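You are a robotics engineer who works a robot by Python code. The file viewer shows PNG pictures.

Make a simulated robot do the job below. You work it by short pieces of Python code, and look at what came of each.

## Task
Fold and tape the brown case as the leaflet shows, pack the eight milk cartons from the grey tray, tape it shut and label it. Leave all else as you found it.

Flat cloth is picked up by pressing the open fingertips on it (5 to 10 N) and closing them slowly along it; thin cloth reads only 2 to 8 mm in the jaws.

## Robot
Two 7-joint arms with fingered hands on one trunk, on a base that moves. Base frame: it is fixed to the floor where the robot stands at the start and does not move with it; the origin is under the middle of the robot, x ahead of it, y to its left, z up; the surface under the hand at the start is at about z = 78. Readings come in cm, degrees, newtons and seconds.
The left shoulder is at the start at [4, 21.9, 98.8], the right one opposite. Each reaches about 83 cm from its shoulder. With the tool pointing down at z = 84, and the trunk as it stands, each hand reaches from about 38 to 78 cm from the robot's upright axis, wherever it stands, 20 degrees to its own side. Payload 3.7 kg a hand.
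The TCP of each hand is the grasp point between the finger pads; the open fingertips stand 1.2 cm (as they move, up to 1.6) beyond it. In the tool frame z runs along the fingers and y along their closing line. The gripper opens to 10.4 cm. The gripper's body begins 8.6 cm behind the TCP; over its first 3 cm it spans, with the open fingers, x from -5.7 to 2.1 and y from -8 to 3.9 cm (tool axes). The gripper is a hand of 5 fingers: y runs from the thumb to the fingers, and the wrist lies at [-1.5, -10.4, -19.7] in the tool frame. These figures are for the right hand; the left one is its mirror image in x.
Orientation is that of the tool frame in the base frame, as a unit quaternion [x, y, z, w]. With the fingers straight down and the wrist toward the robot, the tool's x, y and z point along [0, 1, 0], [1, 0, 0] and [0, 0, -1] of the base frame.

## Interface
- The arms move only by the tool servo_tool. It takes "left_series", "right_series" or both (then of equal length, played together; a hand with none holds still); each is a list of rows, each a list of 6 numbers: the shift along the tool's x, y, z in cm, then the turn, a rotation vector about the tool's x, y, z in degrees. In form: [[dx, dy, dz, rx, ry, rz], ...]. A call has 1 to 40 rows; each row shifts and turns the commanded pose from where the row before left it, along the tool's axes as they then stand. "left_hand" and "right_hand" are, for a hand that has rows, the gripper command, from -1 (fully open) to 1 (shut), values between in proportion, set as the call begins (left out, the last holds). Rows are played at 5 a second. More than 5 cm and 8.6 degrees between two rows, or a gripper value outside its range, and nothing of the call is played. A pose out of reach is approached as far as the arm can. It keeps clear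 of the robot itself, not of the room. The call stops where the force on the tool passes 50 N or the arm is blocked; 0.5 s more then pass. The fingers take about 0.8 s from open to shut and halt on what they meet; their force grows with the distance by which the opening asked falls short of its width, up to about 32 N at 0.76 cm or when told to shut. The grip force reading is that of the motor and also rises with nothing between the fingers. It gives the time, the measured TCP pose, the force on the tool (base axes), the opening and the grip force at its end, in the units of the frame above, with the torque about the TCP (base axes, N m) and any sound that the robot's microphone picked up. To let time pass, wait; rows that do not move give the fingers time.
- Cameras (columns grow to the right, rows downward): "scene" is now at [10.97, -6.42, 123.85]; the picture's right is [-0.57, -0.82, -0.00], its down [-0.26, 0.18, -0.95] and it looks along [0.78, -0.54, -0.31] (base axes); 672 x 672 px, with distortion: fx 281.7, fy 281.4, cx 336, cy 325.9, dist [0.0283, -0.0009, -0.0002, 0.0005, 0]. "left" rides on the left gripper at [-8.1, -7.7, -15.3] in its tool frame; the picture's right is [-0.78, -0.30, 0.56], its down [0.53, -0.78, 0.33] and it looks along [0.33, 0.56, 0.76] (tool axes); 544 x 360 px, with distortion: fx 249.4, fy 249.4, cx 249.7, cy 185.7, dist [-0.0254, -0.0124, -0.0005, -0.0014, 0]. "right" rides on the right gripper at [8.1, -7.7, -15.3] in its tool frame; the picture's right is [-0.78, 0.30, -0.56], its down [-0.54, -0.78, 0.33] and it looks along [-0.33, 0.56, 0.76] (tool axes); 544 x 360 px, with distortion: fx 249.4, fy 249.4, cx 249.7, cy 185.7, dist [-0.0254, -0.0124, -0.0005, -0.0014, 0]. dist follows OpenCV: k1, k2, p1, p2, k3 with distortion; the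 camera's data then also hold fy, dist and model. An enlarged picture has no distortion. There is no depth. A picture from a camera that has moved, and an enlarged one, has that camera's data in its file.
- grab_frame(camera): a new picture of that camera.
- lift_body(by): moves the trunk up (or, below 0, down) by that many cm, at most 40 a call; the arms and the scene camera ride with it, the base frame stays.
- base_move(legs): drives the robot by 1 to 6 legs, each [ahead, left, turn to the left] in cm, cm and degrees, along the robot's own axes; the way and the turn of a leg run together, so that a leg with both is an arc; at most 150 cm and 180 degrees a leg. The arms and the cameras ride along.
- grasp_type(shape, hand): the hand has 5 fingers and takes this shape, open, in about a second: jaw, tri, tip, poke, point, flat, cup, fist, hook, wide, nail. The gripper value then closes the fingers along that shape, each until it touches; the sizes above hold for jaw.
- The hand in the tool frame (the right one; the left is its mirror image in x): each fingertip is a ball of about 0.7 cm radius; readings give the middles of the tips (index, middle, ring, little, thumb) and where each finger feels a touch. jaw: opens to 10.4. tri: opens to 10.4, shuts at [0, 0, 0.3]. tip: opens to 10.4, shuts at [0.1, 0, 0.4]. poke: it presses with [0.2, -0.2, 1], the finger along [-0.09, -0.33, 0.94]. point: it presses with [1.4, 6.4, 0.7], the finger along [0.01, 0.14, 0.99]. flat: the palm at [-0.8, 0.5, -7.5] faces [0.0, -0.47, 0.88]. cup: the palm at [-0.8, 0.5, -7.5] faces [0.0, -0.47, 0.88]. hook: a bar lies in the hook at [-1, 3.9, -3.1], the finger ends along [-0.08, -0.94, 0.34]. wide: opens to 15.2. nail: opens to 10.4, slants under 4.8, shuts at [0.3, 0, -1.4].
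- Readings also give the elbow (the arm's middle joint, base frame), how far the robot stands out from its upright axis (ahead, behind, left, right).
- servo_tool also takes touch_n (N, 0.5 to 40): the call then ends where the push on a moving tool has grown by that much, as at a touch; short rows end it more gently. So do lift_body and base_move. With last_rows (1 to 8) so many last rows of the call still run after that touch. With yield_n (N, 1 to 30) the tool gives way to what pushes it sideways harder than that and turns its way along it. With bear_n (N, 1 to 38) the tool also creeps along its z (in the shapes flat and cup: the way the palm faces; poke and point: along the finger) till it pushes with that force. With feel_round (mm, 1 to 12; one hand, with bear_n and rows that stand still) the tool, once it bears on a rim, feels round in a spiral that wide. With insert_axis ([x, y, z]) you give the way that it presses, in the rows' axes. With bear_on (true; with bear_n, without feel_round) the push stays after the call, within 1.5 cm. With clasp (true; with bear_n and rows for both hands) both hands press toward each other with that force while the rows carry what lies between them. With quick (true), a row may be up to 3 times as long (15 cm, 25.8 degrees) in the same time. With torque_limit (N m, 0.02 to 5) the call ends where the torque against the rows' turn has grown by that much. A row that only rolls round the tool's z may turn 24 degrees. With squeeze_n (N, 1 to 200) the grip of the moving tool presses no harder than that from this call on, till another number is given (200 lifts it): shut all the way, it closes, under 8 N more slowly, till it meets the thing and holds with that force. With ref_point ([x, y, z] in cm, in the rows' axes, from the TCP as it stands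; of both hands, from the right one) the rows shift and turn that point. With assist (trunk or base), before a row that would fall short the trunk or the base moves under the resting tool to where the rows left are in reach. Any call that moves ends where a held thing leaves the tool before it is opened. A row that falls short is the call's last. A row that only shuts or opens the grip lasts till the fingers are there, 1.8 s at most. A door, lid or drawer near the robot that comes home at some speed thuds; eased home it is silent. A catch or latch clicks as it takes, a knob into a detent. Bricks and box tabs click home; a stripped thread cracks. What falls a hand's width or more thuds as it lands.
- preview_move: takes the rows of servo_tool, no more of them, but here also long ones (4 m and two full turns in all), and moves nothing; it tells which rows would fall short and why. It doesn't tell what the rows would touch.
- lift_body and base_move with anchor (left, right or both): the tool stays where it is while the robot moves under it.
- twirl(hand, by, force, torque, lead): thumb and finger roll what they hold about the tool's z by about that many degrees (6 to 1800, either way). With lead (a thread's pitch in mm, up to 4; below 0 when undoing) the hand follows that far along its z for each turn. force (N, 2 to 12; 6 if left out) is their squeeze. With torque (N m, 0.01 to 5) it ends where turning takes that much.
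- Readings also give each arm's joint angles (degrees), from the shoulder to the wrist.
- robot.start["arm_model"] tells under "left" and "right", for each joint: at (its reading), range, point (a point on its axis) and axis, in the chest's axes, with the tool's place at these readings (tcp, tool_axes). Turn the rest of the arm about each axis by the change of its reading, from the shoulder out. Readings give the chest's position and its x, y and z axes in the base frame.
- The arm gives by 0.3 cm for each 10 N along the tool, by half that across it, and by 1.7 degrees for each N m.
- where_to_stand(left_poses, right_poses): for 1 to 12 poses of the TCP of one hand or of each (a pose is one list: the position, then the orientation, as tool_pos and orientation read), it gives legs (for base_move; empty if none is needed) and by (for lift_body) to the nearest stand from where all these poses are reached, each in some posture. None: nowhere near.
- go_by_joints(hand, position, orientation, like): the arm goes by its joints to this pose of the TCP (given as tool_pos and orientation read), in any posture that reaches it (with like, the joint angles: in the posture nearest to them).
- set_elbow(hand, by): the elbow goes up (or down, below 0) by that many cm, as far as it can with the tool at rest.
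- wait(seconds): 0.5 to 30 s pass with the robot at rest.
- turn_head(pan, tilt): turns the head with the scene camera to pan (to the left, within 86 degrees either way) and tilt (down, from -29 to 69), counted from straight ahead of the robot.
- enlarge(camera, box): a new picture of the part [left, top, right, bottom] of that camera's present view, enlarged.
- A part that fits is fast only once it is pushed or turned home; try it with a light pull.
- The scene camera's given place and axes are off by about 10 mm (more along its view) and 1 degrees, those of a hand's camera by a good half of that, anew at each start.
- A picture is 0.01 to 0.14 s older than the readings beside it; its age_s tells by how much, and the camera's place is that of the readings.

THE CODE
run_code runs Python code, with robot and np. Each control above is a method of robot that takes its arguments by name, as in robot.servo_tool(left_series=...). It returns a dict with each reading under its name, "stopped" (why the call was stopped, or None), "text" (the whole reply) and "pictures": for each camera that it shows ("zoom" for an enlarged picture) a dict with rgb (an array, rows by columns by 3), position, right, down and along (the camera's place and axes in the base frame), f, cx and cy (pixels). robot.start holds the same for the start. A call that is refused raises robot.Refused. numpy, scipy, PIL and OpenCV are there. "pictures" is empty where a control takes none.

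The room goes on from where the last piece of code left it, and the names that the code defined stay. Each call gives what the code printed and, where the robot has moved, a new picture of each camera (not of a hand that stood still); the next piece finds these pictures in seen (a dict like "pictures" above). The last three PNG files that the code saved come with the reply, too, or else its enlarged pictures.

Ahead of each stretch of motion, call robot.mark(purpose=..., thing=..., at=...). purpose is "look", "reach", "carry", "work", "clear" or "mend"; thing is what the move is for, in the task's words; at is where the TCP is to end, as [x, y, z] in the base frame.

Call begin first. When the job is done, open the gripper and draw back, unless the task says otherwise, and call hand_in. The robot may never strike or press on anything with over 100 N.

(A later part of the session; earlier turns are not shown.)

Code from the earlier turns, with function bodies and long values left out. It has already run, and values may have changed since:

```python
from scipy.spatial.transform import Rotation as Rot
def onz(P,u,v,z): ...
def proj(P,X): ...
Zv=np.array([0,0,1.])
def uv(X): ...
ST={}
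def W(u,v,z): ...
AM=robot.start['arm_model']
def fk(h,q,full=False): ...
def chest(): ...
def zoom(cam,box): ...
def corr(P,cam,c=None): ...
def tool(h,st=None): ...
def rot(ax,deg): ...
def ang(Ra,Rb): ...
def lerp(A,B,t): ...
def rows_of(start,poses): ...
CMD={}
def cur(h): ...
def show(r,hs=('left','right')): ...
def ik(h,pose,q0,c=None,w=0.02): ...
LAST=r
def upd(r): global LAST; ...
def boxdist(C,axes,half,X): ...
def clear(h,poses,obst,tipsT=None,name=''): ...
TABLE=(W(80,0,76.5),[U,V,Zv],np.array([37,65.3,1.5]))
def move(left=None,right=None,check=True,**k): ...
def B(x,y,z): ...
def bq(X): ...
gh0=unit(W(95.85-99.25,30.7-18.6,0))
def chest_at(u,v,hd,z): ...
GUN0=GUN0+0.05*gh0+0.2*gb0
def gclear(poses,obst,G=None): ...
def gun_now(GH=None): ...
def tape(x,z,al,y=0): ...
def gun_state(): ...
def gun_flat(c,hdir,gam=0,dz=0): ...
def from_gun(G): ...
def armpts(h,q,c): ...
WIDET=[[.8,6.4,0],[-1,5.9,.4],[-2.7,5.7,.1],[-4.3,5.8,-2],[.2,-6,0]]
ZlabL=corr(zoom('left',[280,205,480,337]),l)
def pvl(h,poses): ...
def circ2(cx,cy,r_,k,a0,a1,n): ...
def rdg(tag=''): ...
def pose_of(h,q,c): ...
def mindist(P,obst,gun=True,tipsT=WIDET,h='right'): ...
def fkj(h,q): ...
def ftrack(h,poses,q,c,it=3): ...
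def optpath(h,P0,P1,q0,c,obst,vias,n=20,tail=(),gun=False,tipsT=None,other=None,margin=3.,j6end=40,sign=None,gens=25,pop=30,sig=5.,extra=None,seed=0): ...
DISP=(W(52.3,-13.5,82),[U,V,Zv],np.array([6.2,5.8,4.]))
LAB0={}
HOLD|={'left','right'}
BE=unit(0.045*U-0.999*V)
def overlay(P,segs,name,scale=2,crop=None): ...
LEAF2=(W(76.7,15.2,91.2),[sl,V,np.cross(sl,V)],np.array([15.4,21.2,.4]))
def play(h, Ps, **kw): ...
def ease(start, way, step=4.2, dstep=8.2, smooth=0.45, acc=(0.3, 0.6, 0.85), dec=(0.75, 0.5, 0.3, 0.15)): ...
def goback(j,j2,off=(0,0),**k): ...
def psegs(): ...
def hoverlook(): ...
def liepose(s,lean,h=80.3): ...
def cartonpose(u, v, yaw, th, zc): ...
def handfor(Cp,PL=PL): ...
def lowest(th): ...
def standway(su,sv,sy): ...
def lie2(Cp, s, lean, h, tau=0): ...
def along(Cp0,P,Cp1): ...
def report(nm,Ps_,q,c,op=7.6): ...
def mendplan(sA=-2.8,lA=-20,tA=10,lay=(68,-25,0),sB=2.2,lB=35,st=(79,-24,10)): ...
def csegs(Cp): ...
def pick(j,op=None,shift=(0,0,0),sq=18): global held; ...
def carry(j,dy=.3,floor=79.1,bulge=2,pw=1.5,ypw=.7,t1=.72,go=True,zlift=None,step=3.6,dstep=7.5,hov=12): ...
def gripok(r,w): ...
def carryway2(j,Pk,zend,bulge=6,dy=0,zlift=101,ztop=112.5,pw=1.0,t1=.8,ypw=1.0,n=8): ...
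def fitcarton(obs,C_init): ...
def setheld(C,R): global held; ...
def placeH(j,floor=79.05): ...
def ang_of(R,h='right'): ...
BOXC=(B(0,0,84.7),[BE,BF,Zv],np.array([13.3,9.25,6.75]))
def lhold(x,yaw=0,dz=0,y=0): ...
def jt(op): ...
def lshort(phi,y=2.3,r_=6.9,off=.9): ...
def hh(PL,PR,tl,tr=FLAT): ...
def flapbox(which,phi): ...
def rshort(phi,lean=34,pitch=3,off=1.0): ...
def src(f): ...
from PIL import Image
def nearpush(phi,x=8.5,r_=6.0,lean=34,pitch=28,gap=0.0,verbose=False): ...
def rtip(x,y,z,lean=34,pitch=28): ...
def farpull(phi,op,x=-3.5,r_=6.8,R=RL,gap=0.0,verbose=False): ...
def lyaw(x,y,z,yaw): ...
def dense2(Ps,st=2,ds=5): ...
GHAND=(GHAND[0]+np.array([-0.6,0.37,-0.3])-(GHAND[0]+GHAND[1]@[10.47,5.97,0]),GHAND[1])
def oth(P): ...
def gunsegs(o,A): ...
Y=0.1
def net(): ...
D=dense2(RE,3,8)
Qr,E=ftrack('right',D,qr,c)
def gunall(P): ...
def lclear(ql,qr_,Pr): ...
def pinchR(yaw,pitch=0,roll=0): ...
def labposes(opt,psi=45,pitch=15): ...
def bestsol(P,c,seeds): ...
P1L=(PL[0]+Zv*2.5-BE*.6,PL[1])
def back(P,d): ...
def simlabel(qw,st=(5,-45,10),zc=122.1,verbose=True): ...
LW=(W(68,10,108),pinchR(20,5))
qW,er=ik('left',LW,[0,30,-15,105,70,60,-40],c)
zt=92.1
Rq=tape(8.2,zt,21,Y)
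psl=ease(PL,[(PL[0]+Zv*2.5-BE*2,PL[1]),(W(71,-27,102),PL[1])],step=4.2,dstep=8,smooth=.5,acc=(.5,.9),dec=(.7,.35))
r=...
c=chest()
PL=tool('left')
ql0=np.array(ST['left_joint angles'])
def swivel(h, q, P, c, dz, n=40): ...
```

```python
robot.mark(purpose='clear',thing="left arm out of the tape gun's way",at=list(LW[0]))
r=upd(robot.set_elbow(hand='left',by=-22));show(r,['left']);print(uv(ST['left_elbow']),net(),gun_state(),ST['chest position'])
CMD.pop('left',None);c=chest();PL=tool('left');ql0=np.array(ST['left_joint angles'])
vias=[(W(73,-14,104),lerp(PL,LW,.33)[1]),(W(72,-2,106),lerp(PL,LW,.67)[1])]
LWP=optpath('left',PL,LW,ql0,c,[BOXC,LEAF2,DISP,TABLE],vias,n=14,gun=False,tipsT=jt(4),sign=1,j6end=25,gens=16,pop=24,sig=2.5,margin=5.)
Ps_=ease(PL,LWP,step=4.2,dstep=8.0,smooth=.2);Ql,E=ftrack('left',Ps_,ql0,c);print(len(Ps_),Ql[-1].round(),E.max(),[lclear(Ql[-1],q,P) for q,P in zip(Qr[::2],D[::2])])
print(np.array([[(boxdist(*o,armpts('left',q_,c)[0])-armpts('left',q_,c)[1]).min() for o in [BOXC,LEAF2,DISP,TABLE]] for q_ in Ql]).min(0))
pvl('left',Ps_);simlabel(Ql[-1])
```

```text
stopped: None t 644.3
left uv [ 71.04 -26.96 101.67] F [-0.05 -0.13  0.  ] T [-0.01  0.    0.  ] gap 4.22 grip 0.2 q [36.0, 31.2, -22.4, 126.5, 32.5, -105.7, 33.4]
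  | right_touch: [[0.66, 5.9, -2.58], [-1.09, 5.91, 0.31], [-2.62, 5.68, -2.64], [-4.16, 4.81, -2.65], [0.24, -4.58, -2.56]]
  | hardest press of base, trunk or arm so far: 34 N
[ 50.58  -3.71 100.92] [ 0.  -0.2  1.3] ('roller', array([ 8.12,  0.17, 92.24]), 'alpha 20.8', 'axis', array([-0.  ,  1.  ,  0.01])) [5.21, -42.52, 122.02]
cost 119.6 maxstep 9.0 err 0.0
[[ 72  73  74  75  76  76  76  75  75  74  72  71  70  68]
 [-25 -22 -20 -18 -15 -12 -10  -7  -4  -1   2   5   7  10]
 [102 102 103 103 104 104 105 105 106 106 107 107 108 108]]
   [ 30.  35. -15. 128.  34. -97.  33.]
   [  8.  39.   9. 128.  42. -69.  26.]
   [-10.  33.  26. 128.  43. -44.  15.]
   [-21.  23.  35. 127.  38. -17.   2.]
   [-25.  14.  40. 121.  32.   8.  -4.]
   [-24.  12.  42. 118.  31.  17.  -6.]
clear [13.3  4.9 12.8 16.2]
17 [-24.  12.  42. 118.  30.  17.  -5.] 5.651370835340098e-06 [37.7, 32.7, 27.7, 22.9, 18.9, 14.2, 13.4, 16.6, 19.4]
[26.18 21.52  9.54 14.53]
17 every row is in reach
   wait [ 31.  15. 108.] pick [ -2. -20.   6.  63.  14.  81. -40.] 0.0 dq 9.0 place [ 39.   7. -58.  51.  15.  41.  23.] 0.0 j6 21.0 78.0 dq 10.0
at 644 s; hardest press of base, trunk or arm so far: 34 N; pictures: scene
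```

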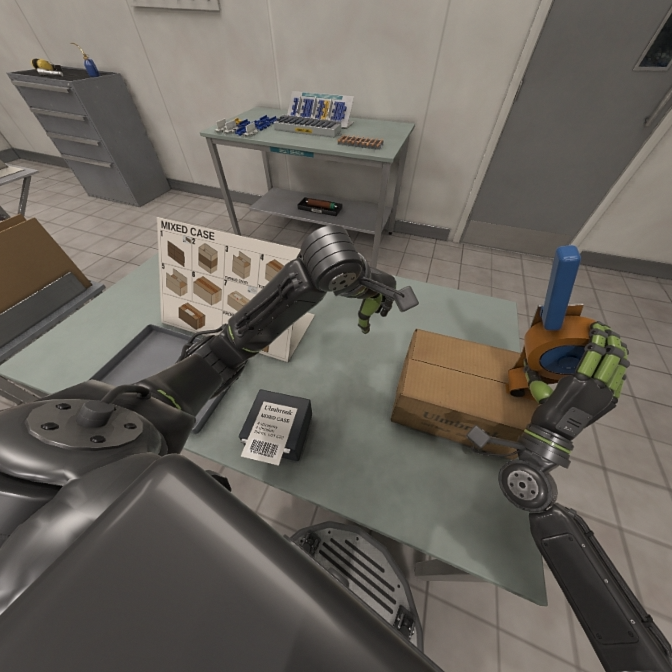

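```python
ZE=corr(zoom('left',[280,110,500,290]),'left');Image.fromarray(ZE['rgb']).resize((1088,int(1088*ZE['rgb'].shape[0]/ZE['rgb'].shape[1]))).save('a.png')
zt=92.02;Rq=tape(8.1,zt,21,Y);CMD.pop('right',None)
robot.mark(purpose='clear',thing="left hand out of the tape gun's way, toward the label",at=list(LW[0]))
r=upd(robot.servo_tool(left_series=rows_of(tool('left'),Ps_+[Ps_[-1]]*2),right_series=rows_of(tool('right'),[Rq]*(len(Ps_)+2))));CMD['right']=Rq;show(r);print(net(),gun_state())
```

```text
stopped: None t 648.6
left uv [ 68.15  10.03 108.15] F [-0.24 -0.44  0.5 ] T [ 0.   -0.01  0.  ] gap 4.22 grip 0.1 q [-24.1, 13.5, 41.4, 117.6, 32.8, 16.8, -7.3]
right uv [ 73.28 -57.81 103.88] F [-0.48 -0.88  2.3 ] T [ 0.06 -0.08  0.02] gap 10.05 grip 32.3 q [16.2, 25.5, -46.0, 99.4, 76.2, 52.9, -39.3]
  | left_mean force: [-0.02, -0.09, -0.23]
  | right_mean force: [0.02, -0.59, 2.72]
  | right_touch: [[0.61, 5.9, -2.58], [-1.08, 5.82, 0.37], [-2.63, 5.58, -2.57], [-4.12, 4.9, -2.61], [0.26, -4.64, -2.65]]
  | left joints allow a turn about the tool's z of: [80.0, -30.0]
  | right joints allow a turn about the tool's z of: [100.0, -290.0]
  | hardest press of base, trunk or arm so far: 34 N
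[0.7 0.4 7. ] ('roller', array([ 8.07, -0.11, 92.12]), 'alpha 21.1', 'axis', array([-0.,  1.,  0.]))
at 649 s; hardest press of base, trunk or arm so far: 34 N; pictures: scene, left, a.png
```

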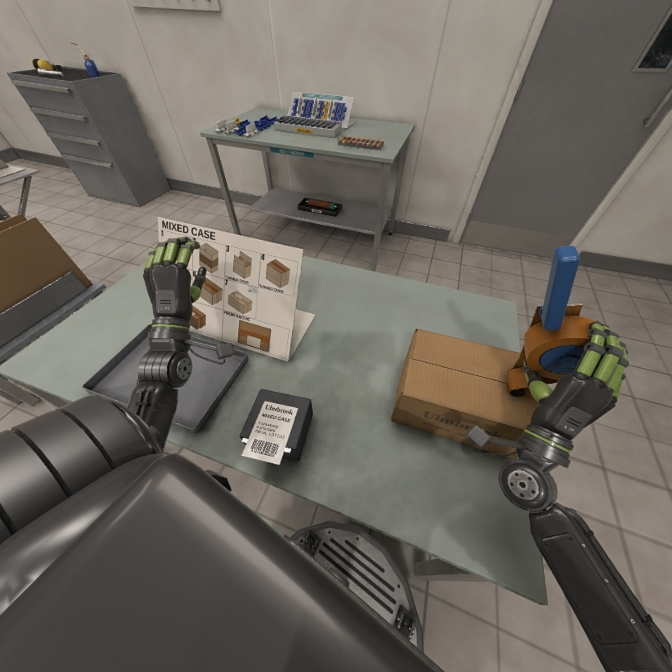

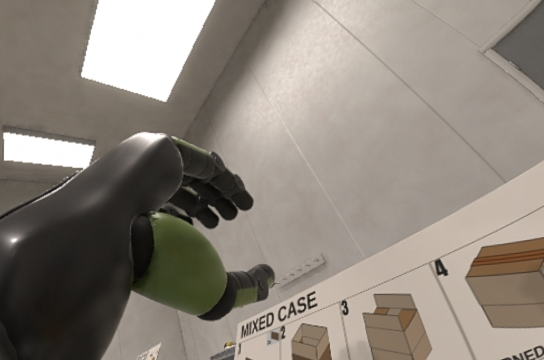

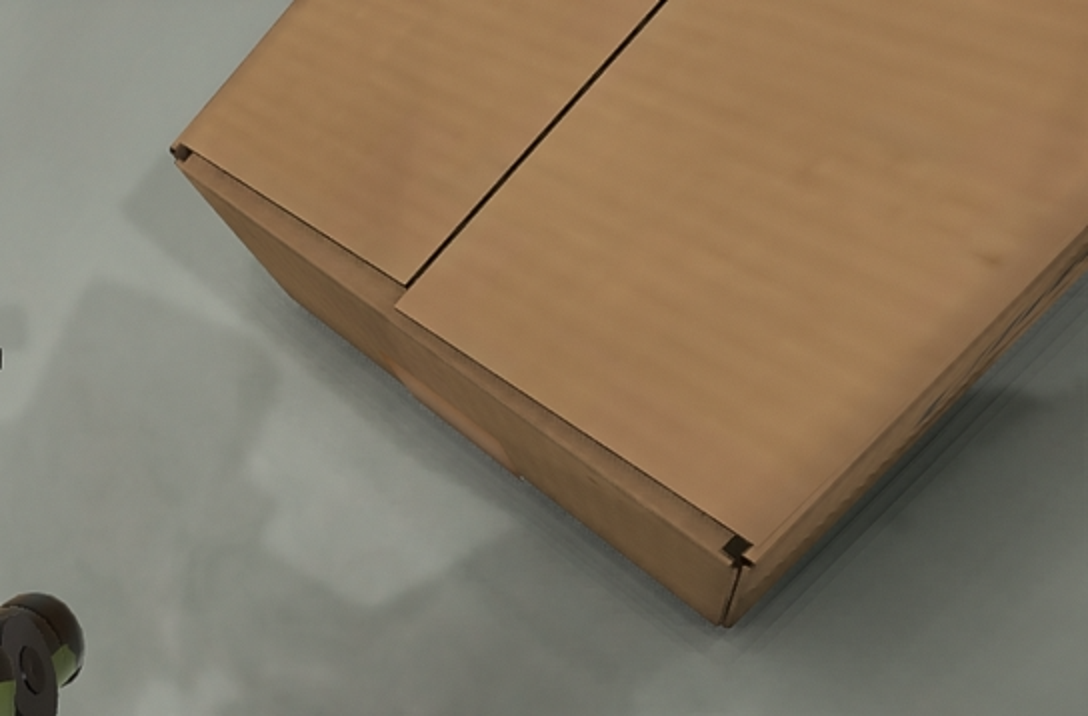

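```python
sc=ZE['rgb'].shape[1]/1088
for nm,(u,v,z_) in dict(nearflap=(395,305,91.4),farflap=(406,285,91.4),wall_far=(178,163,91.0),wall_near=(728,566,91.0),bot_far=(293,298,78.1),bot_near=(722,626,78.1),seam2=(662,0,91.4)).items(): print(nm,bq(onz(ZE,u*sc,v*sc,z_)).round(2))
robot.mark(purpose='work',thing='tape gun: tape the top seam of the case',at=list(tape(-10,92.1,43,Y)[0]))
zt=92.11
r=move(right=[tape(7.3,zt,22,Y),tape(0,zt,31,Y)],step=1.2,hold=2,quiet=True);rdg('x=0');print(net(),ST['right_touch'])
```

```text
nearflap [-13.    -0.23  91.4 ]
farflap [-12.41  -0.1   91.4 ]
wall_far [-12.95   8.64  91.  ]
wall_near [-13.66  -9.04  91.  ]
bot_far [-12.99   8.99  78.1 ]
bot_near [-13.54  -9.17  78.1 ]
seam2 [-2.99 -0.15 91.4 ]
x=0 L [-0.17  0.18  0.27] R [-0.19 -0.28  2.47] roller (array([-0.16, -0.02, 92.29]), 'alpha 31.3') q [ 17.  15. -52.  97.  69.  52. -53.] | rip, rip None
[-0.1 -0.2  6.8] [[0.57, 5.87, -2.61], [-1.19, 5.92, 0.24], [-2.61, 5.6, -2.66], [-4.06, 4.87, -2.65], [0.19, -4.6, -2.66]]
at 651 s; hardest press of base, trunk or arm so far: 34 N; pictures: scene, right
```

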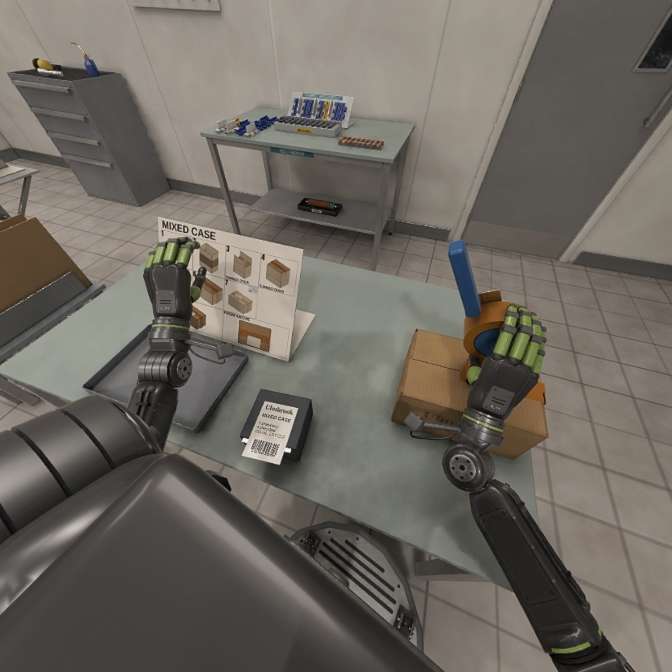

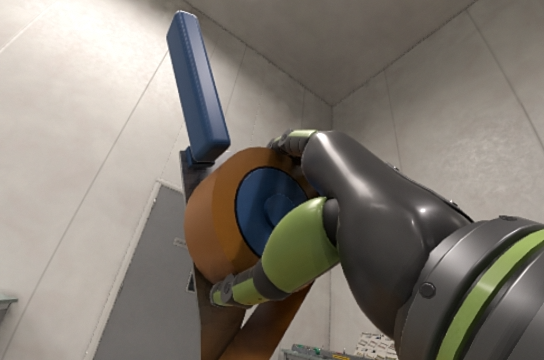

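```python
zt=92.17;Y=0.0
r=move(right=[tape(-11,zt,44,Y)],step=1.4,hold=2,quiet=True);rdg('x=-11');print(net(),ST['right_touch'])
ZgS=corr(zoom('scene',[380,310,500,430]),'scene');o,A=gun_now()
overlay(ZgS,[[o+A@x for x in circ2(0,0,1.2,kk,0,360,16)[0]] for kk in(-2.65,2.65)]+[[B(-13.3+.04*y,y,91.0) for y in(-9,9)]],'a.png',1)
```

```text
x=-11 L [ 0.04  0.33 -0.11] R [0.63 0.38 1.64] roller (array([-10.98,  -0.19,  92.29]), 'alpha 44.8') q [ 19.   1. -61.  87.  63.  50. -69.] | rip, rip None
[0.8 0.5 6. ] [[0.58, 5.88, -2.58], [-1.04, 5.81, 0.29], [-2.59, 5.58, -2.52], [-4.1, 4.92, -2.47], [0.24, -4.6, -2.69]]
at 654 s; hardest press of base, trunk or arm so far: 34 N; pictures: scene, right, a.png
```

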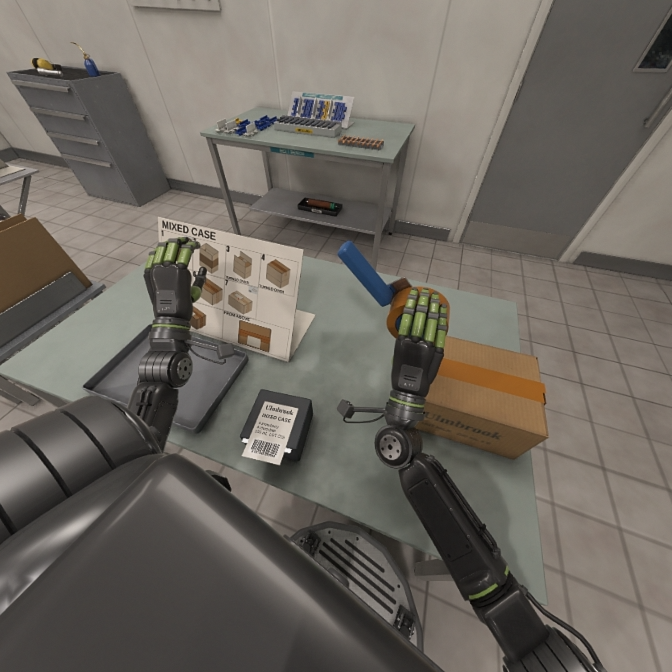

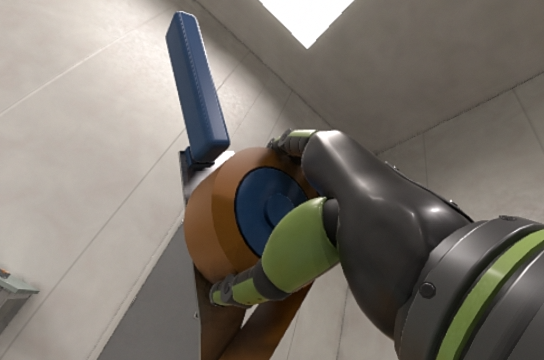

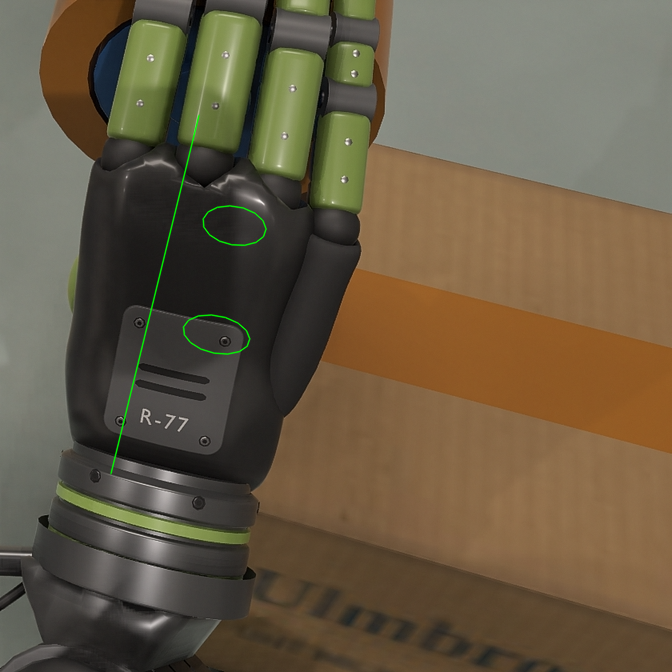

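```python
Y=-0.05
robot.mark(purpose='work',thing='tape gun: round the edge and down the end wall',at=list(tape(-13.8,85.6,63,Y)[0]))
r=move(right=[tape(-12.6,92.17,50,Y),tape(-13.3,92.0,55,Y),tape(-13.85,91.5,60,Y),tape(-14.1,90.7,63,Y)],step=0.6,dstep=3,hold=2,quiet=True);rdg('corner');print(net(),ST['right_touch'])
ZgR=corr(zoom('right',[100,0,400,358]),'right');o,A=gun_now();overlay(ZgR,gunsegs(o,A),'a.png',2)
```

```text
corner L [ 0.05 -0.11  0.01] R [-0.16 -0.14 -4.3 ] roller (array([-14.28,  -0.26,  90.71]), 'alpha 63.0') q [ 26.  -1. -73.  79.  68.  51. -84.] | None None
[-0. -0.  0.] [[0.64, 5.9, -2.47], [-1.0, 5.86, 0.39], [-2.66, 5.56, -2.49], [-4.03, 4.88, -2.34], [0.39, -4.69, -2.59]]
at 657 s; hardest press of base, trunk or arm so far: 34 N; pictures: scene, right, a.png
```

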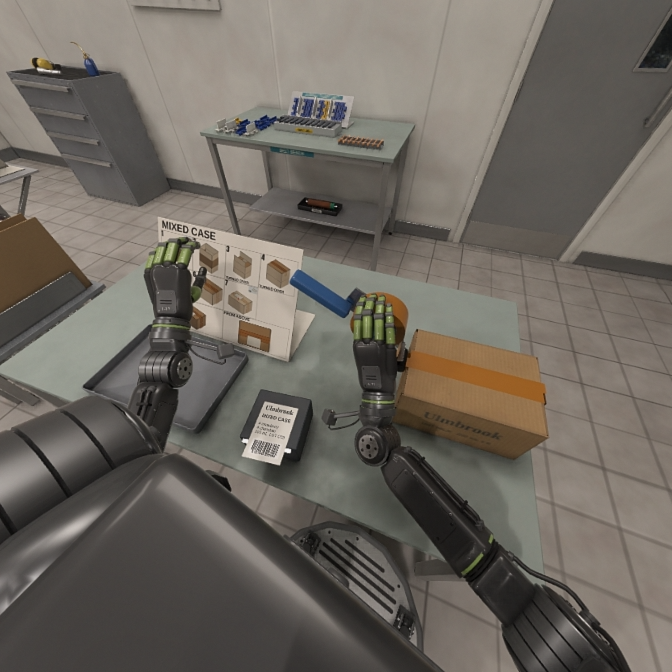

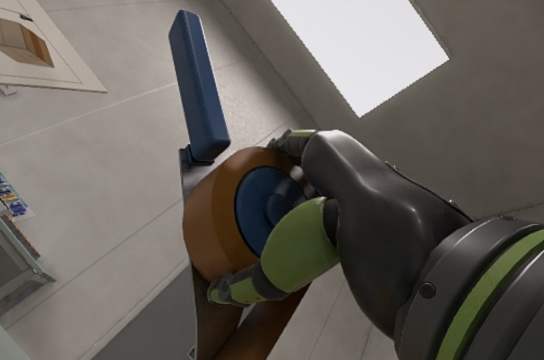

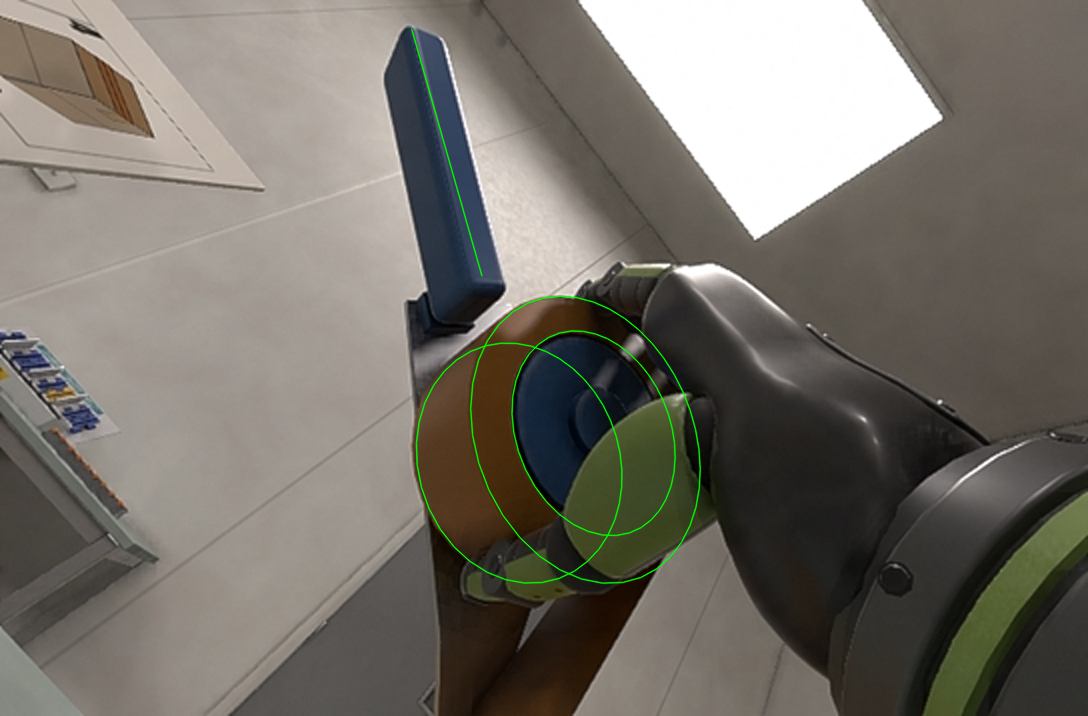

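```python
xw=-13.65
r=move(right=[tape(xw,90.6,63,Y)],step=0.25,hold=2,quiet=True);rdg('press');print(net())
if -net()[0]<3.3:
    xw+=min(.4,(4.3+net()[0])/10)
    r=move(right=[tape(xw,90.5,63,Y)],step=0.25,hold=2,quiet=True);rdg('press');print(net(),xw)
ZgS=corr(zoom('scene',[365,315,445,395]),'scene');o,A=gun_now()
overlay(ZgS,[[o+A@x for x in circ2(0,0,1.2,kk,0,360,16)[0]] for kk in(-2.65,2.65)],'a.png',1)
```

```text
press L [-0.23  0.34  0.02] R [-3.62 -0.09 -3.54] roller (array([-13.88,  -0.38,  90.55]), 'alpha 62.4') q [ 26.  -1. -73.  79.  68.  52. -83.] | rip None
[-3.5  0.   0.8]
at 658 s; hardest press of base, trunk or arm so far: 34 N; pictures: scene, right, a.png
```

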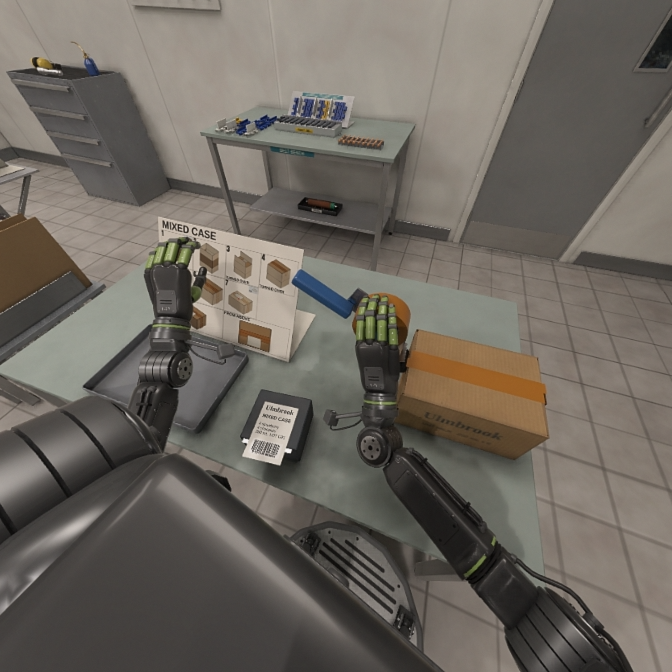

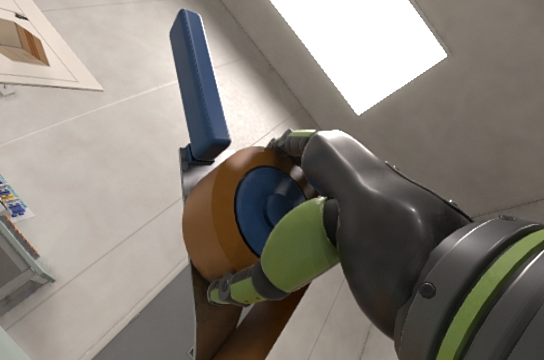

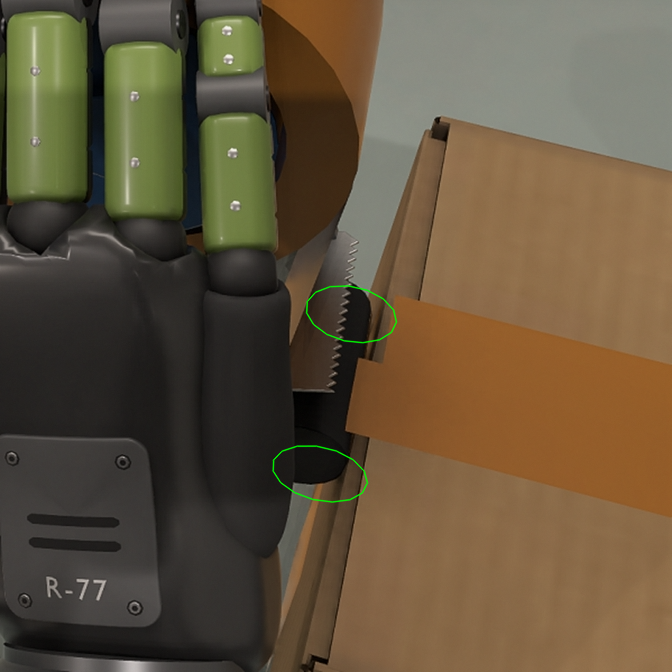

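```python
xw=-13.55;Y=.15
End=[tape(xw,90.2,63,Y),tape(xw,85.6,62,Y)]
print(np.round(mindist(End[-1],[BOXC,DISP,TABLE],False,WIDET)[0],1),[np.round(mindist(tape(xw,85.6,al,Y),[BOXC,DISP,TABLE],False,WIDET)[0],1) for al in(50,44,40,36,33)])
r=move(right=End,step=0.7,hold=2,quiet=True);rdg('down');print(net(),ST['right_touch'])
ZgS=corr(zoom('scene',[345,315,455,425]),'scene');o,A=gun_now()
overlay(ZgS,[[o+A@x for x in circ2(0,0,1.2,kk,0,360,16)[0]] for kk in(-2.65,2.65)],'a.png',1)
```

```text
[1.2 2.8 3.1] [array([0.4, 2.9, 3.4]), array([0. , 3.5, 3.5]), array([-0.2,  4. ,  3.6]), array([-0.3,  4.6,  3.7]), array([-0.4,  5.1,  3.8])]
down L [ 0.13  0.16 -0.24] R [-4.94  0.37 -3.9 ] roller (array([-13.72,  -0.06,  85.58]), 'alpha 61.4') q [ 28.  -2. -79.  68.  68.  61. -74.] | rip None
[-4.8  0.5  0.4] [[0.74, 5.88, -2.47], [-0.97, 5.87, 0.35], [-2.63, 5.58, -2.4], [-4.18, 4.88, -2.35], [0.4, -4.54, -2.66]]
at 661 s; hardest press of base, trunk or arm so far: 34 N; pictures: scene, right, a.png
```

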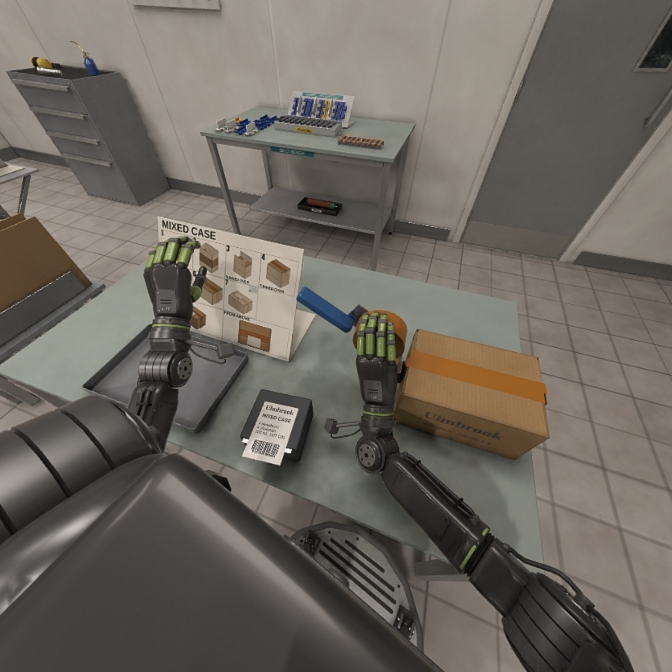

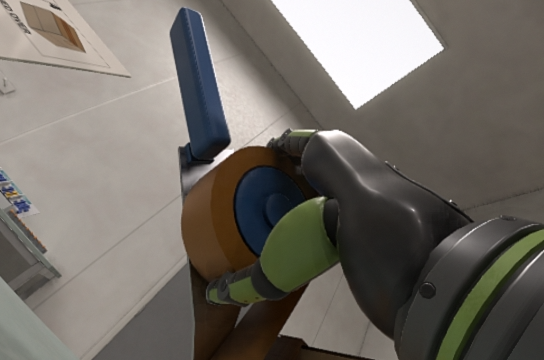

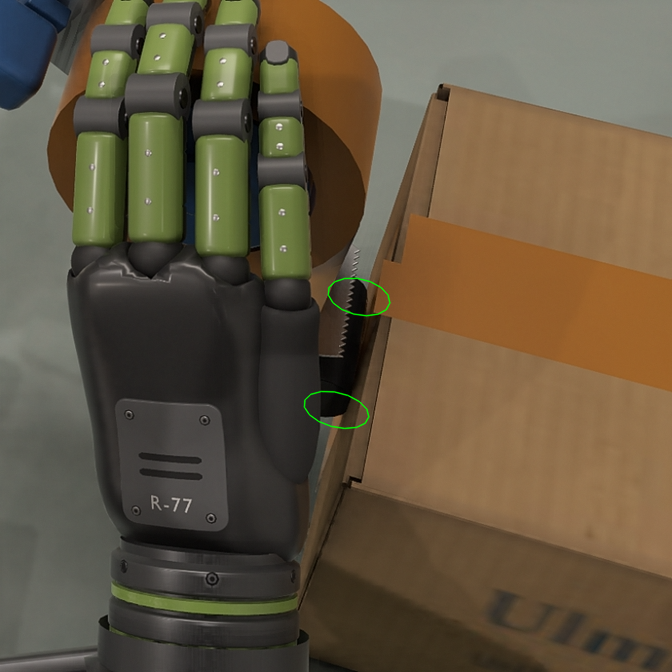

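```python
robot.mark(purpose='work',thing='tape gun: cut the tape with the blade',at=list(tape(-13.75,85.6,34,Y)[0]))
r=move(right=[tape(-13.7,85.6,47,Y)],step=2,dstep=4,quiet=True);rdg('tilt');print(net())
if not r['stopped'] and not LAST.get('heard')=='snap' and np.linalg.norm(net())<7:
    r=move(right=[tape(-13.75,85.6,33,Y)],step=1,dstep=3,hold=1,quiet=True,touch_n=5);rdg('cut');print(net(),ST['right_touch'])
ZgS=corr(zoom('scene',[345,300,475,430]),'scene');Image.fromarray(ZgS['rgb']).save('a.png')
```

```text
tilt L [-0.19  0.46  0.  ] R [-2.58  0.25 -3.3 ] roller (array([-13.84,  -0.15,  85.55]), 'alpha 46.5') q [ 29.  -2. -80.  69.  72.  70. -64.] | None None
[-2.5  0.4  1. ]
cut L [-0.37  0.39 -0.2 ] R [-3.31  1.25 -3.1 ] roller (array([-14.34,  -0.15,  85.49]), 'alpha 38.4') q [ 29.  -2. -79.  69.  74.  74. -59.] | snap stopped in row 4 (right hand): the force on the tool changed by as much as was asked; the commanded pose now lies on the row's line, as far along as the tool got
[-3.2  1.4  1.2] [[0.73, 5.87, -2.43], [-1.03, 5.9, 0.5], [-2.57, 5.63, -2.39], [-4.0, 4.83, -2.36], [0.35, -4.65, -2.58]]
at 663 s; hardest press of base, trunk or arm so far: 34 N; pictures: scene, right, a.png
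```

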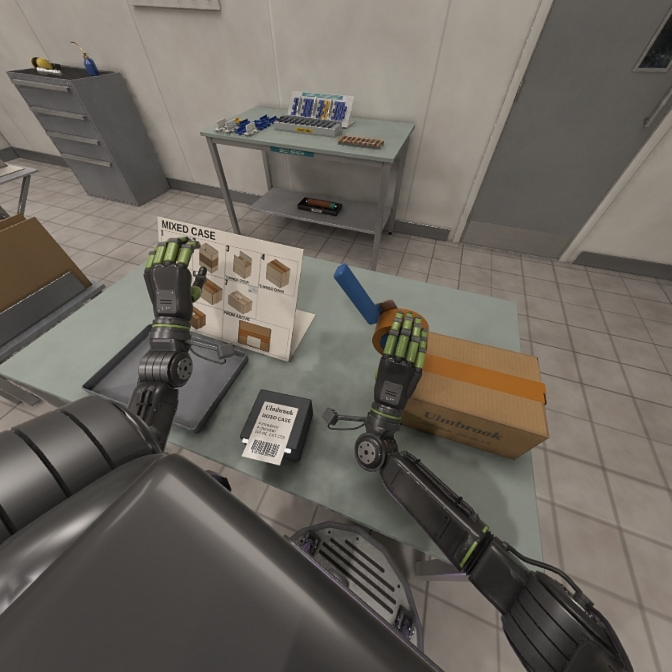

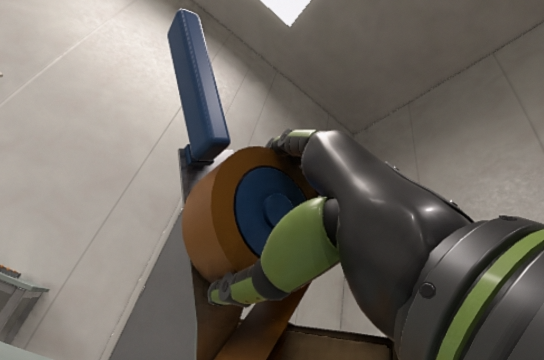

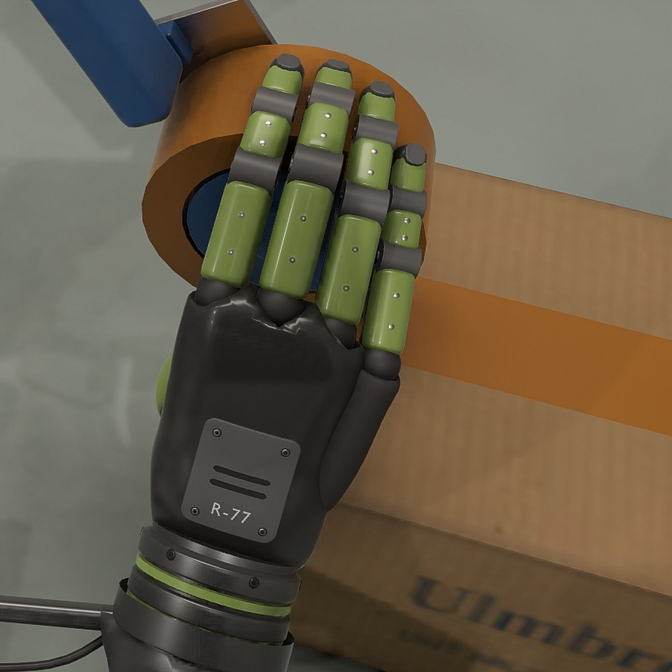

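```python
print([ln for ln in LAST['text'].split('\n') if 'stands out' in ln],ST.get('stands out'))
GHOME=gun_flat(GUN0,gh0);PH=from_gun(GHOME);print(uv(GHOME[0]),uv(PH[0]),np.degrees(np.arctan2(*uv(PH[1][:,1])[1::-1])))
seedsR=[[18,42,-55,124,32,-60,11],[40,30,-60,90,50,-70,60],[50,20,-70,70,70,-60,100],[40,30,-40,80,70,-80,120],[60,10,-80,70,70,-50,140]]
def bestR(P,c):
    out=None
    for q0 in seedsR:
        Q,E=ftrack('right',[P]*6,q0,c,4);q=Q[-1]
        if E[-1]>0.1: continue
        rg=AM['right']['rg'];m=np.minimum(q-rg[:,0],rg[:,1]-q).min()
        if out is None or m>out[0]: out=(round(m),q.round().astype(int).tolist())
    return out
for st in[(147,-35,120),(147,-25,125),(147,-15,135),(147,-5,140),(147,-20,110),(147,-5,120),(147,5,150),(147,-30,140),(147,-15,155),(147,0,170)]:
    print(st,[bestR(PH,chest_at(*st,zc)) for zc in(122,110)])
Sn=corr(seen['scene'],'scene')
for nm,(u,v) in dict(leg_fl=(234,222),leg_fr=(376,268),cab=(168,192),cab2=(128,206),wallL=(200,195),wallR=(440,238),door=(560,262)).items(): print(nm,uv(onz(Sn,u,v,0)).round())
```

```text
['stands out: [49.9, 30.1, 58.6, 27.2]'] [49.9, 30.1, 58.6, 27.2]
[100.79   1.79  80.9 ] [103.    13.39  80.6 ] 65.71599382154093
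(147, -35, 120) [None, None]
(147, -25, 125) [None, None]
(147, -15, 135) [None, None]
(147, -5, 140) [None, None]
(147, -20, 110) [None, None]
(147, -5, 120) [None, None]
(147, 5, 150) [None, None]
(147, -30, 140) [None, (10, [80, -13, -93, 27, 53, -97, 115])]
(147, -15, 155) [(17, [79, -6, -123, 51, 83, -90, 151]), (15, [94, 0, -117, 66, 89, -100, 153])]
(147, 0, 170) [None, (2, [106, -9, -136, 73, 119, -88, 170])]
leg_fl [242. 151.   0.]
leg_fr [222.   2.   0.]
cab [269. 255.   0.]
cab2 [228. 268.   0.]
wallL [277. 219.   0.]
wallR [286. -41.   0.]
door [ 283. -138.    0.]
at 663 s; hardest press of base, trunk or arm so far: 34 N; pictures: none, as the robot has not moved
```

```python
def allR(P,c,n=40,h='right'):
    rs=np.random.RandomState(2);rg=AM[h]['rg'];out={}
    for i in range(n):
        q0=rs.uniform(rg[:,0]*.7,rg[:,1]*.7);q0[3]=70;q0[0]=rs.uniform(20,100);q0[1]=rs.uniform(0,50);q0[2]=rs.uniform(-110,0)
        Q,E=ftrack(h,[P]*8,q0,c,4);q=Q[-1]
        if E[-1]>0.1: continue
        m=np.minimum(q-rg[:,0],rg[:,1]-q).min();key=(q[5]>0,q[6]>0)
        if key not in out or m>out[key][0]: out[key]=(round(m),q.round().astype(int).tolist())
    return list(out.values())
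for st in[(146,-25,160),(146,-15,165),(146,-15,180),(146,0,180),(146,-25,180),(146,10,195),(146,-10,195),(146,-30,150)]:
    for zc in(122,):
        print(st,zc,allR(PH,chest_at(*st,zc)))
```

```text
(146, -25, 160) 122 [(23, [77, 16, -112, 62, -110, 92, -32]), (15, [68, 18, -95, 62, 54, -100, 143])]
(146, -15, 165) 122 [(25, [82, 10, -122, 69, -98, 90, -17]), (9, [84, 9, -126, 69, 86, -88, 163])]
(146, -15, 180) 122 [(21, [79, 34, -115, 86, -104, 94, -7]), (6, [22, -17, 13, 86, -59, -109, 91])]
(146, 0, 180) 122 [(22, [84, 8, -125, 76, -85, 90, 3]), (2, [94, -2, -145, 76, -67, 76, -1])]
(146, -25, 180) 122 [(26, [81, 45, -118, 86, -108, 89, -18]), (12, [25, -9, 23, 86, -56, -103, 82])]
(146, 10, 195) 122 [(7, [72, 17, -105, 78, 86, -103, -165]), (20, [79, 14, -116, 78, -85, 95, 15])]
(146, -10, 195) 122 [(22, [79, 47, -118, 99, -101, 93, 6]), (4, [17, -19, 24, 99, 117, 111, -90]), (2, [17, -17, 22, 99, -61, -113, 91])]
(146, -30, 150) 122 [(25, [72, 2, -103, 39, -121, 89, -51]), (16, [54, -3, -46, 39, 1, -99, 112])]
at 663 s; hardest press of base, trunk or arm so far: 34 N; pictures: none, as the robot has not moved
```

```python
c=chest();qr=np.array(ST['right_joint angles']);P0=tool('right');print(gun_state())
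def relpose(c_,ahead,left,z): 
    b=c_[0].copy();b[2]=0;return b+c_[1][:,0]*ahead+c_[1][:,1]*left+Zv*z
def gunR(c_,al,pitch,yaw=0):
    fw=rot(Zv,yaw)@c_[1][:,0];e_=np.cross(fw,Zv);a=np.radians(al);h_=np.cos(a)*Zv-np.sin(a)*e_;b_=np.cos(a)*e_+np.sin(a)*Zv;A=rot(e_,-pitch)@np.array([h_,b_,fw]).T
    return A@GHAND[1].T
for al,pitch in((0,0),(-20,10),(-40,20),(10,0)):
    PC=(relpose(c,46,-26,111),gunR(c,al,pitch,5))
    w_=[tape(-17,86.5,42,Y),tape(-18,94,40,-1),tape(-10,100,28,-6),PC]
    ps=ease(P0,w_,step=4.2,dstep=8,smooth=.6);Q,E=ftrack('right',ps,qr,c);qc=Q[-1]
    print(al,pitch,len(ps),qc.round(),E.max().round(1),'j6',Q[:,5].min().round(),np.array([mindist(P,[BOXC,DISP],True,WIDET)[0] for P in ps])[2:].min(0).round(1))
    for st in[(146,-25,160),(146,-15,165),(146,-25,175)]:
        c_=chest_at(*st,122);Pc_=pose_of('right',qc,c_);up_=(PH[0]+Zv*10,PH[1])
        mid=lerp(Pc_,up_,.6);mid=(mid[0]+Zv*4,mid[1])
        ps2=ease(Pc_,[mid,up_,PH],step=4,dstep=7,smooth=.5);Q2,E2=ftrack('right',ps2,qc,c_)
        print('    ',st,round(ang(Pc_[1],PH[1])),len(ps2),Q2[-1].round(),E2.max().round(1),'dq',np.abs(np.diff(Q2,axis=0)).max().round(),'j6',Q2[:,5].min().round(),Q2[:,5].max().round())
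```

```text
('roller', array([-14.34,  -0.15,  85.49]), 'alpha 38.4', 'axis', array([0., 1., 0.]))
0 0 17 [ 10.  53. -45. 130. 105.  78. -40.] 0.0 j6 65.0 [2.8 5.8]
     (146, -25, 160) 104 21 [ 36. -13.  -1.  62. 133. 103. -86.] 0.0 dq 9.0 j6 78.0 114.0
     (146, -15, 165) 106 21 [ 29. -22.   1.  69. 123. 107. -83.] 0.6 dq 8.0 j6 78.0 115.0
     (146, -25, 175) 111 22 [ 27.  -9.  15.  80. 127. 105. -94.] 0.0 dq 9.0 j6 78.0 114.0
-20 10 17 [  7.  41. -33. 139. 126.  80. -52.] 0.0 j6 65.0 [2.8 5.8]
     (146, -25, 160) 88 19 [ 36. -14.   0.  62. 132. 103. -86.] 0.0 dq 10.0 j6 82.0 114.0
     (146, -15, 165) 90 19 [ 29. -22.   1.  69. 123. 107. -83.] 0.9 dq 10.0 j6 82.0 115.0
     (146, -25, 175) 94 19 [ 27.  -9.  16.  80. 126. 104. -95.] 0.0 dq 12.0 j6 82.0 114.0
-40 20 18 [ 11.  20. -21. 143. 141.  92. -71.] 0.0 j6 65.0 [2.8 5.9]
     (146, -25, 160) 72 17 [ 36. -14.   1.  62. 131. 102. -87.] 0.0 dq 10.0 j6 94.0 114.0
     (146, -15, 165) 74 17 [ 29. -22.   1.  69. 123. 107. -83.] 1.3 dq 11.0 j6 94.0 115.0
     (146, -25, 175) 77 17 [ 27. -10.  17.  80. 126. 104. -95.] 0.0 dq 12.0 j6 94.0 115.0
10 0 17 [ 11.  57. -47. 128. 101.  76. -42.] 0.0 j6 65.0 [2.8 5.8]
     (146, -25, 160) 109 21 [ 36. -13.  -1.  62. 134. 103. -86.] 0.0 dq 10.0 j6 76.0 114.0
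     (146, -15, 165) 111 22 [ 29. -22.   1.  69. 123. 107. -83.] 0.6 dq 8.0 j6 77.0 115.0
     (146, -25, 175) 117 23 [ 27.  -8.  15.  80. 128. 105. -94.] 0.0 dq 8.0 j6 77.0 115.0
at 663 s; hardest press of base, trunk or arm so far: 34 N; pictures: none, as the robot has not moved
```

```python
PC=(relpose(c,50,-23,111),gunR(c,5,0,5))
CMD.pop('right',None);HOLD.discard('right');P0=tool('right')
w_=[tape(-17,86.2,42,Y),tape(-18.5,94,40,-1),tape(-11,100,28,-4),PC]
ps=ease(P0,w_,step=4.2,dstep=8,smooth=.5);Q,E=ftrack('right',ps,qr,c);print(len(ps),Q[-1].round(),E.max());gclear(ps,[BOXC]);clear('right',ps,[BOXC,DISP],WIDET)
if 'every row' in pvl('right',ps):
    robot.mark(purpose='clear',thing='case: tape gun off after cutting',at=list(PC[0]))
    r=play('right',ps);show(r,['right']);print(r.get('heard'),ST['stands out'])
    Zc=corr(zoom('scene',[375,305,575,475]),'scene');Image.fromarray(Zc['rgb']).save('a.png')
```

```text
17 [ 16.  45. -46. 122. 103.  71. -46.] 1.5494364435298245e-06
gun [[0.7 2.2 3.2 3.4 4.  5.2 6.1 6.6 6.9 7.  7.1 7.1 7.2 7.2 7.3 7.4 7.5]]
 right [[ 0.9  2.5  4.9  6.8  8.5 10.  11.1 11.8 12.3 12.6 12.8 13.  13.2 13.4 13.5 13.6 13.7]
 [ 2.7  2.5  5.2  9.2 12.7 15.9 18.7 21.2 23.8 26.5 29.3 32.1 35.  37.1 38.6 39.5 39.9]]
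17 every row is in reach
stopped: None t 667.9
right uv [ 67.01 -68.11 110.98] F [ 0.42  0.52 -4.  ] T [ 0.05  0.02 -0.01] gap 10.07 grip 32.1 q [24.5, 48.5, -56.9, 122.3, 106.5, 78.8, -45.1]
  | right_touch: [[0.64, 5.88, -2.5], [-1.11, 5.93, 0.29], [-2.62, 5.64, -2.42], [-4.12, 4.94, -2.42], [0.25, -4.6, -2.61]]
  | right joints allow a turn about the tool's z of: [120.0, -130.0]
  | hardest press of base, trunk or arm so far: 34 N
None [51.9, 30.0, 58.5, 51.9]
at 668 s; hardest press of base, trunk or arm so far: 34 N; pictures: scene, right, a.png
```

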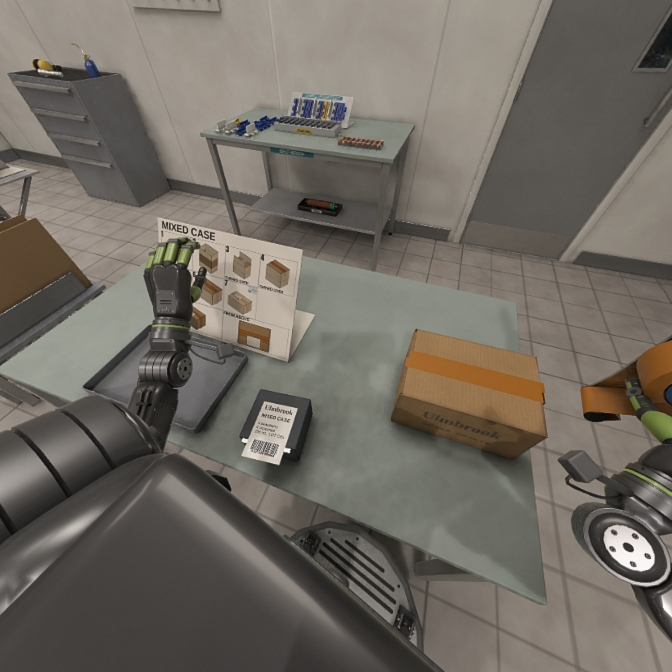

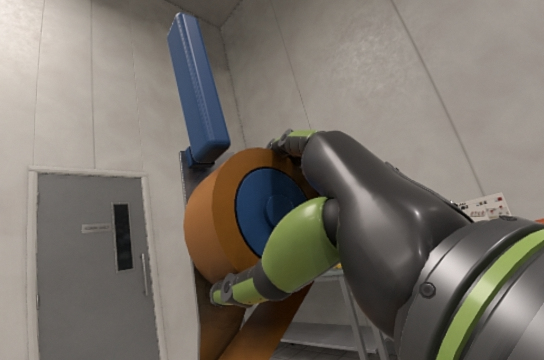

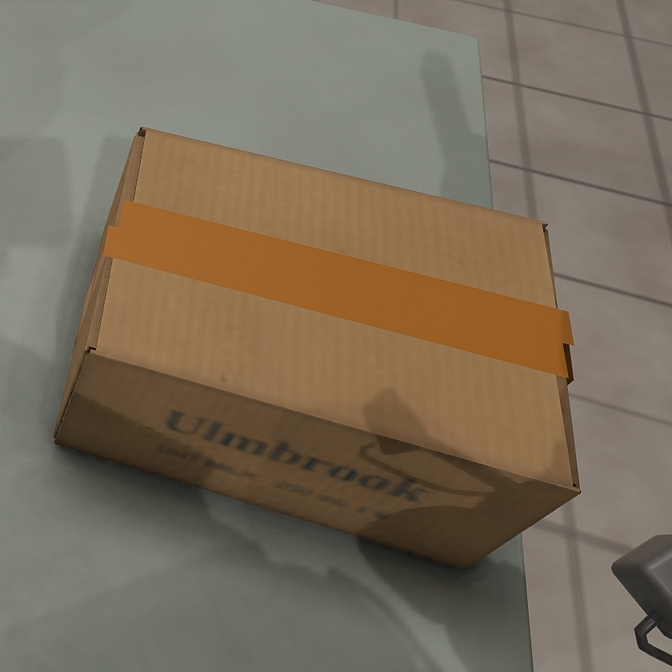

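```python
Zl1=corr(zoom('scene',[222,378,322,478]),'scene');Image.fromarray(Zl1['rgb']).save('a.png')
Zl2=corr(zoom('scene',[205,270,300,365]),'scene');Image.fromarray(Zl2['rgb']).save('b.png')
Image.fromarray(ZlabL['rgb']).save('c.png')
print({k:proj(Zl1,v)[0].round() for k,v in LAB0.items()})
```

```text
{'tl': array([276., 157.]), 'tr': array([503., 207.]), 'bl': array([127., 520.]), 'br': array([377., 582.])}
at 668 s; hardest press of base, trunk or arm so far: 34 N; pictures: a.png, b.png, c.png
```

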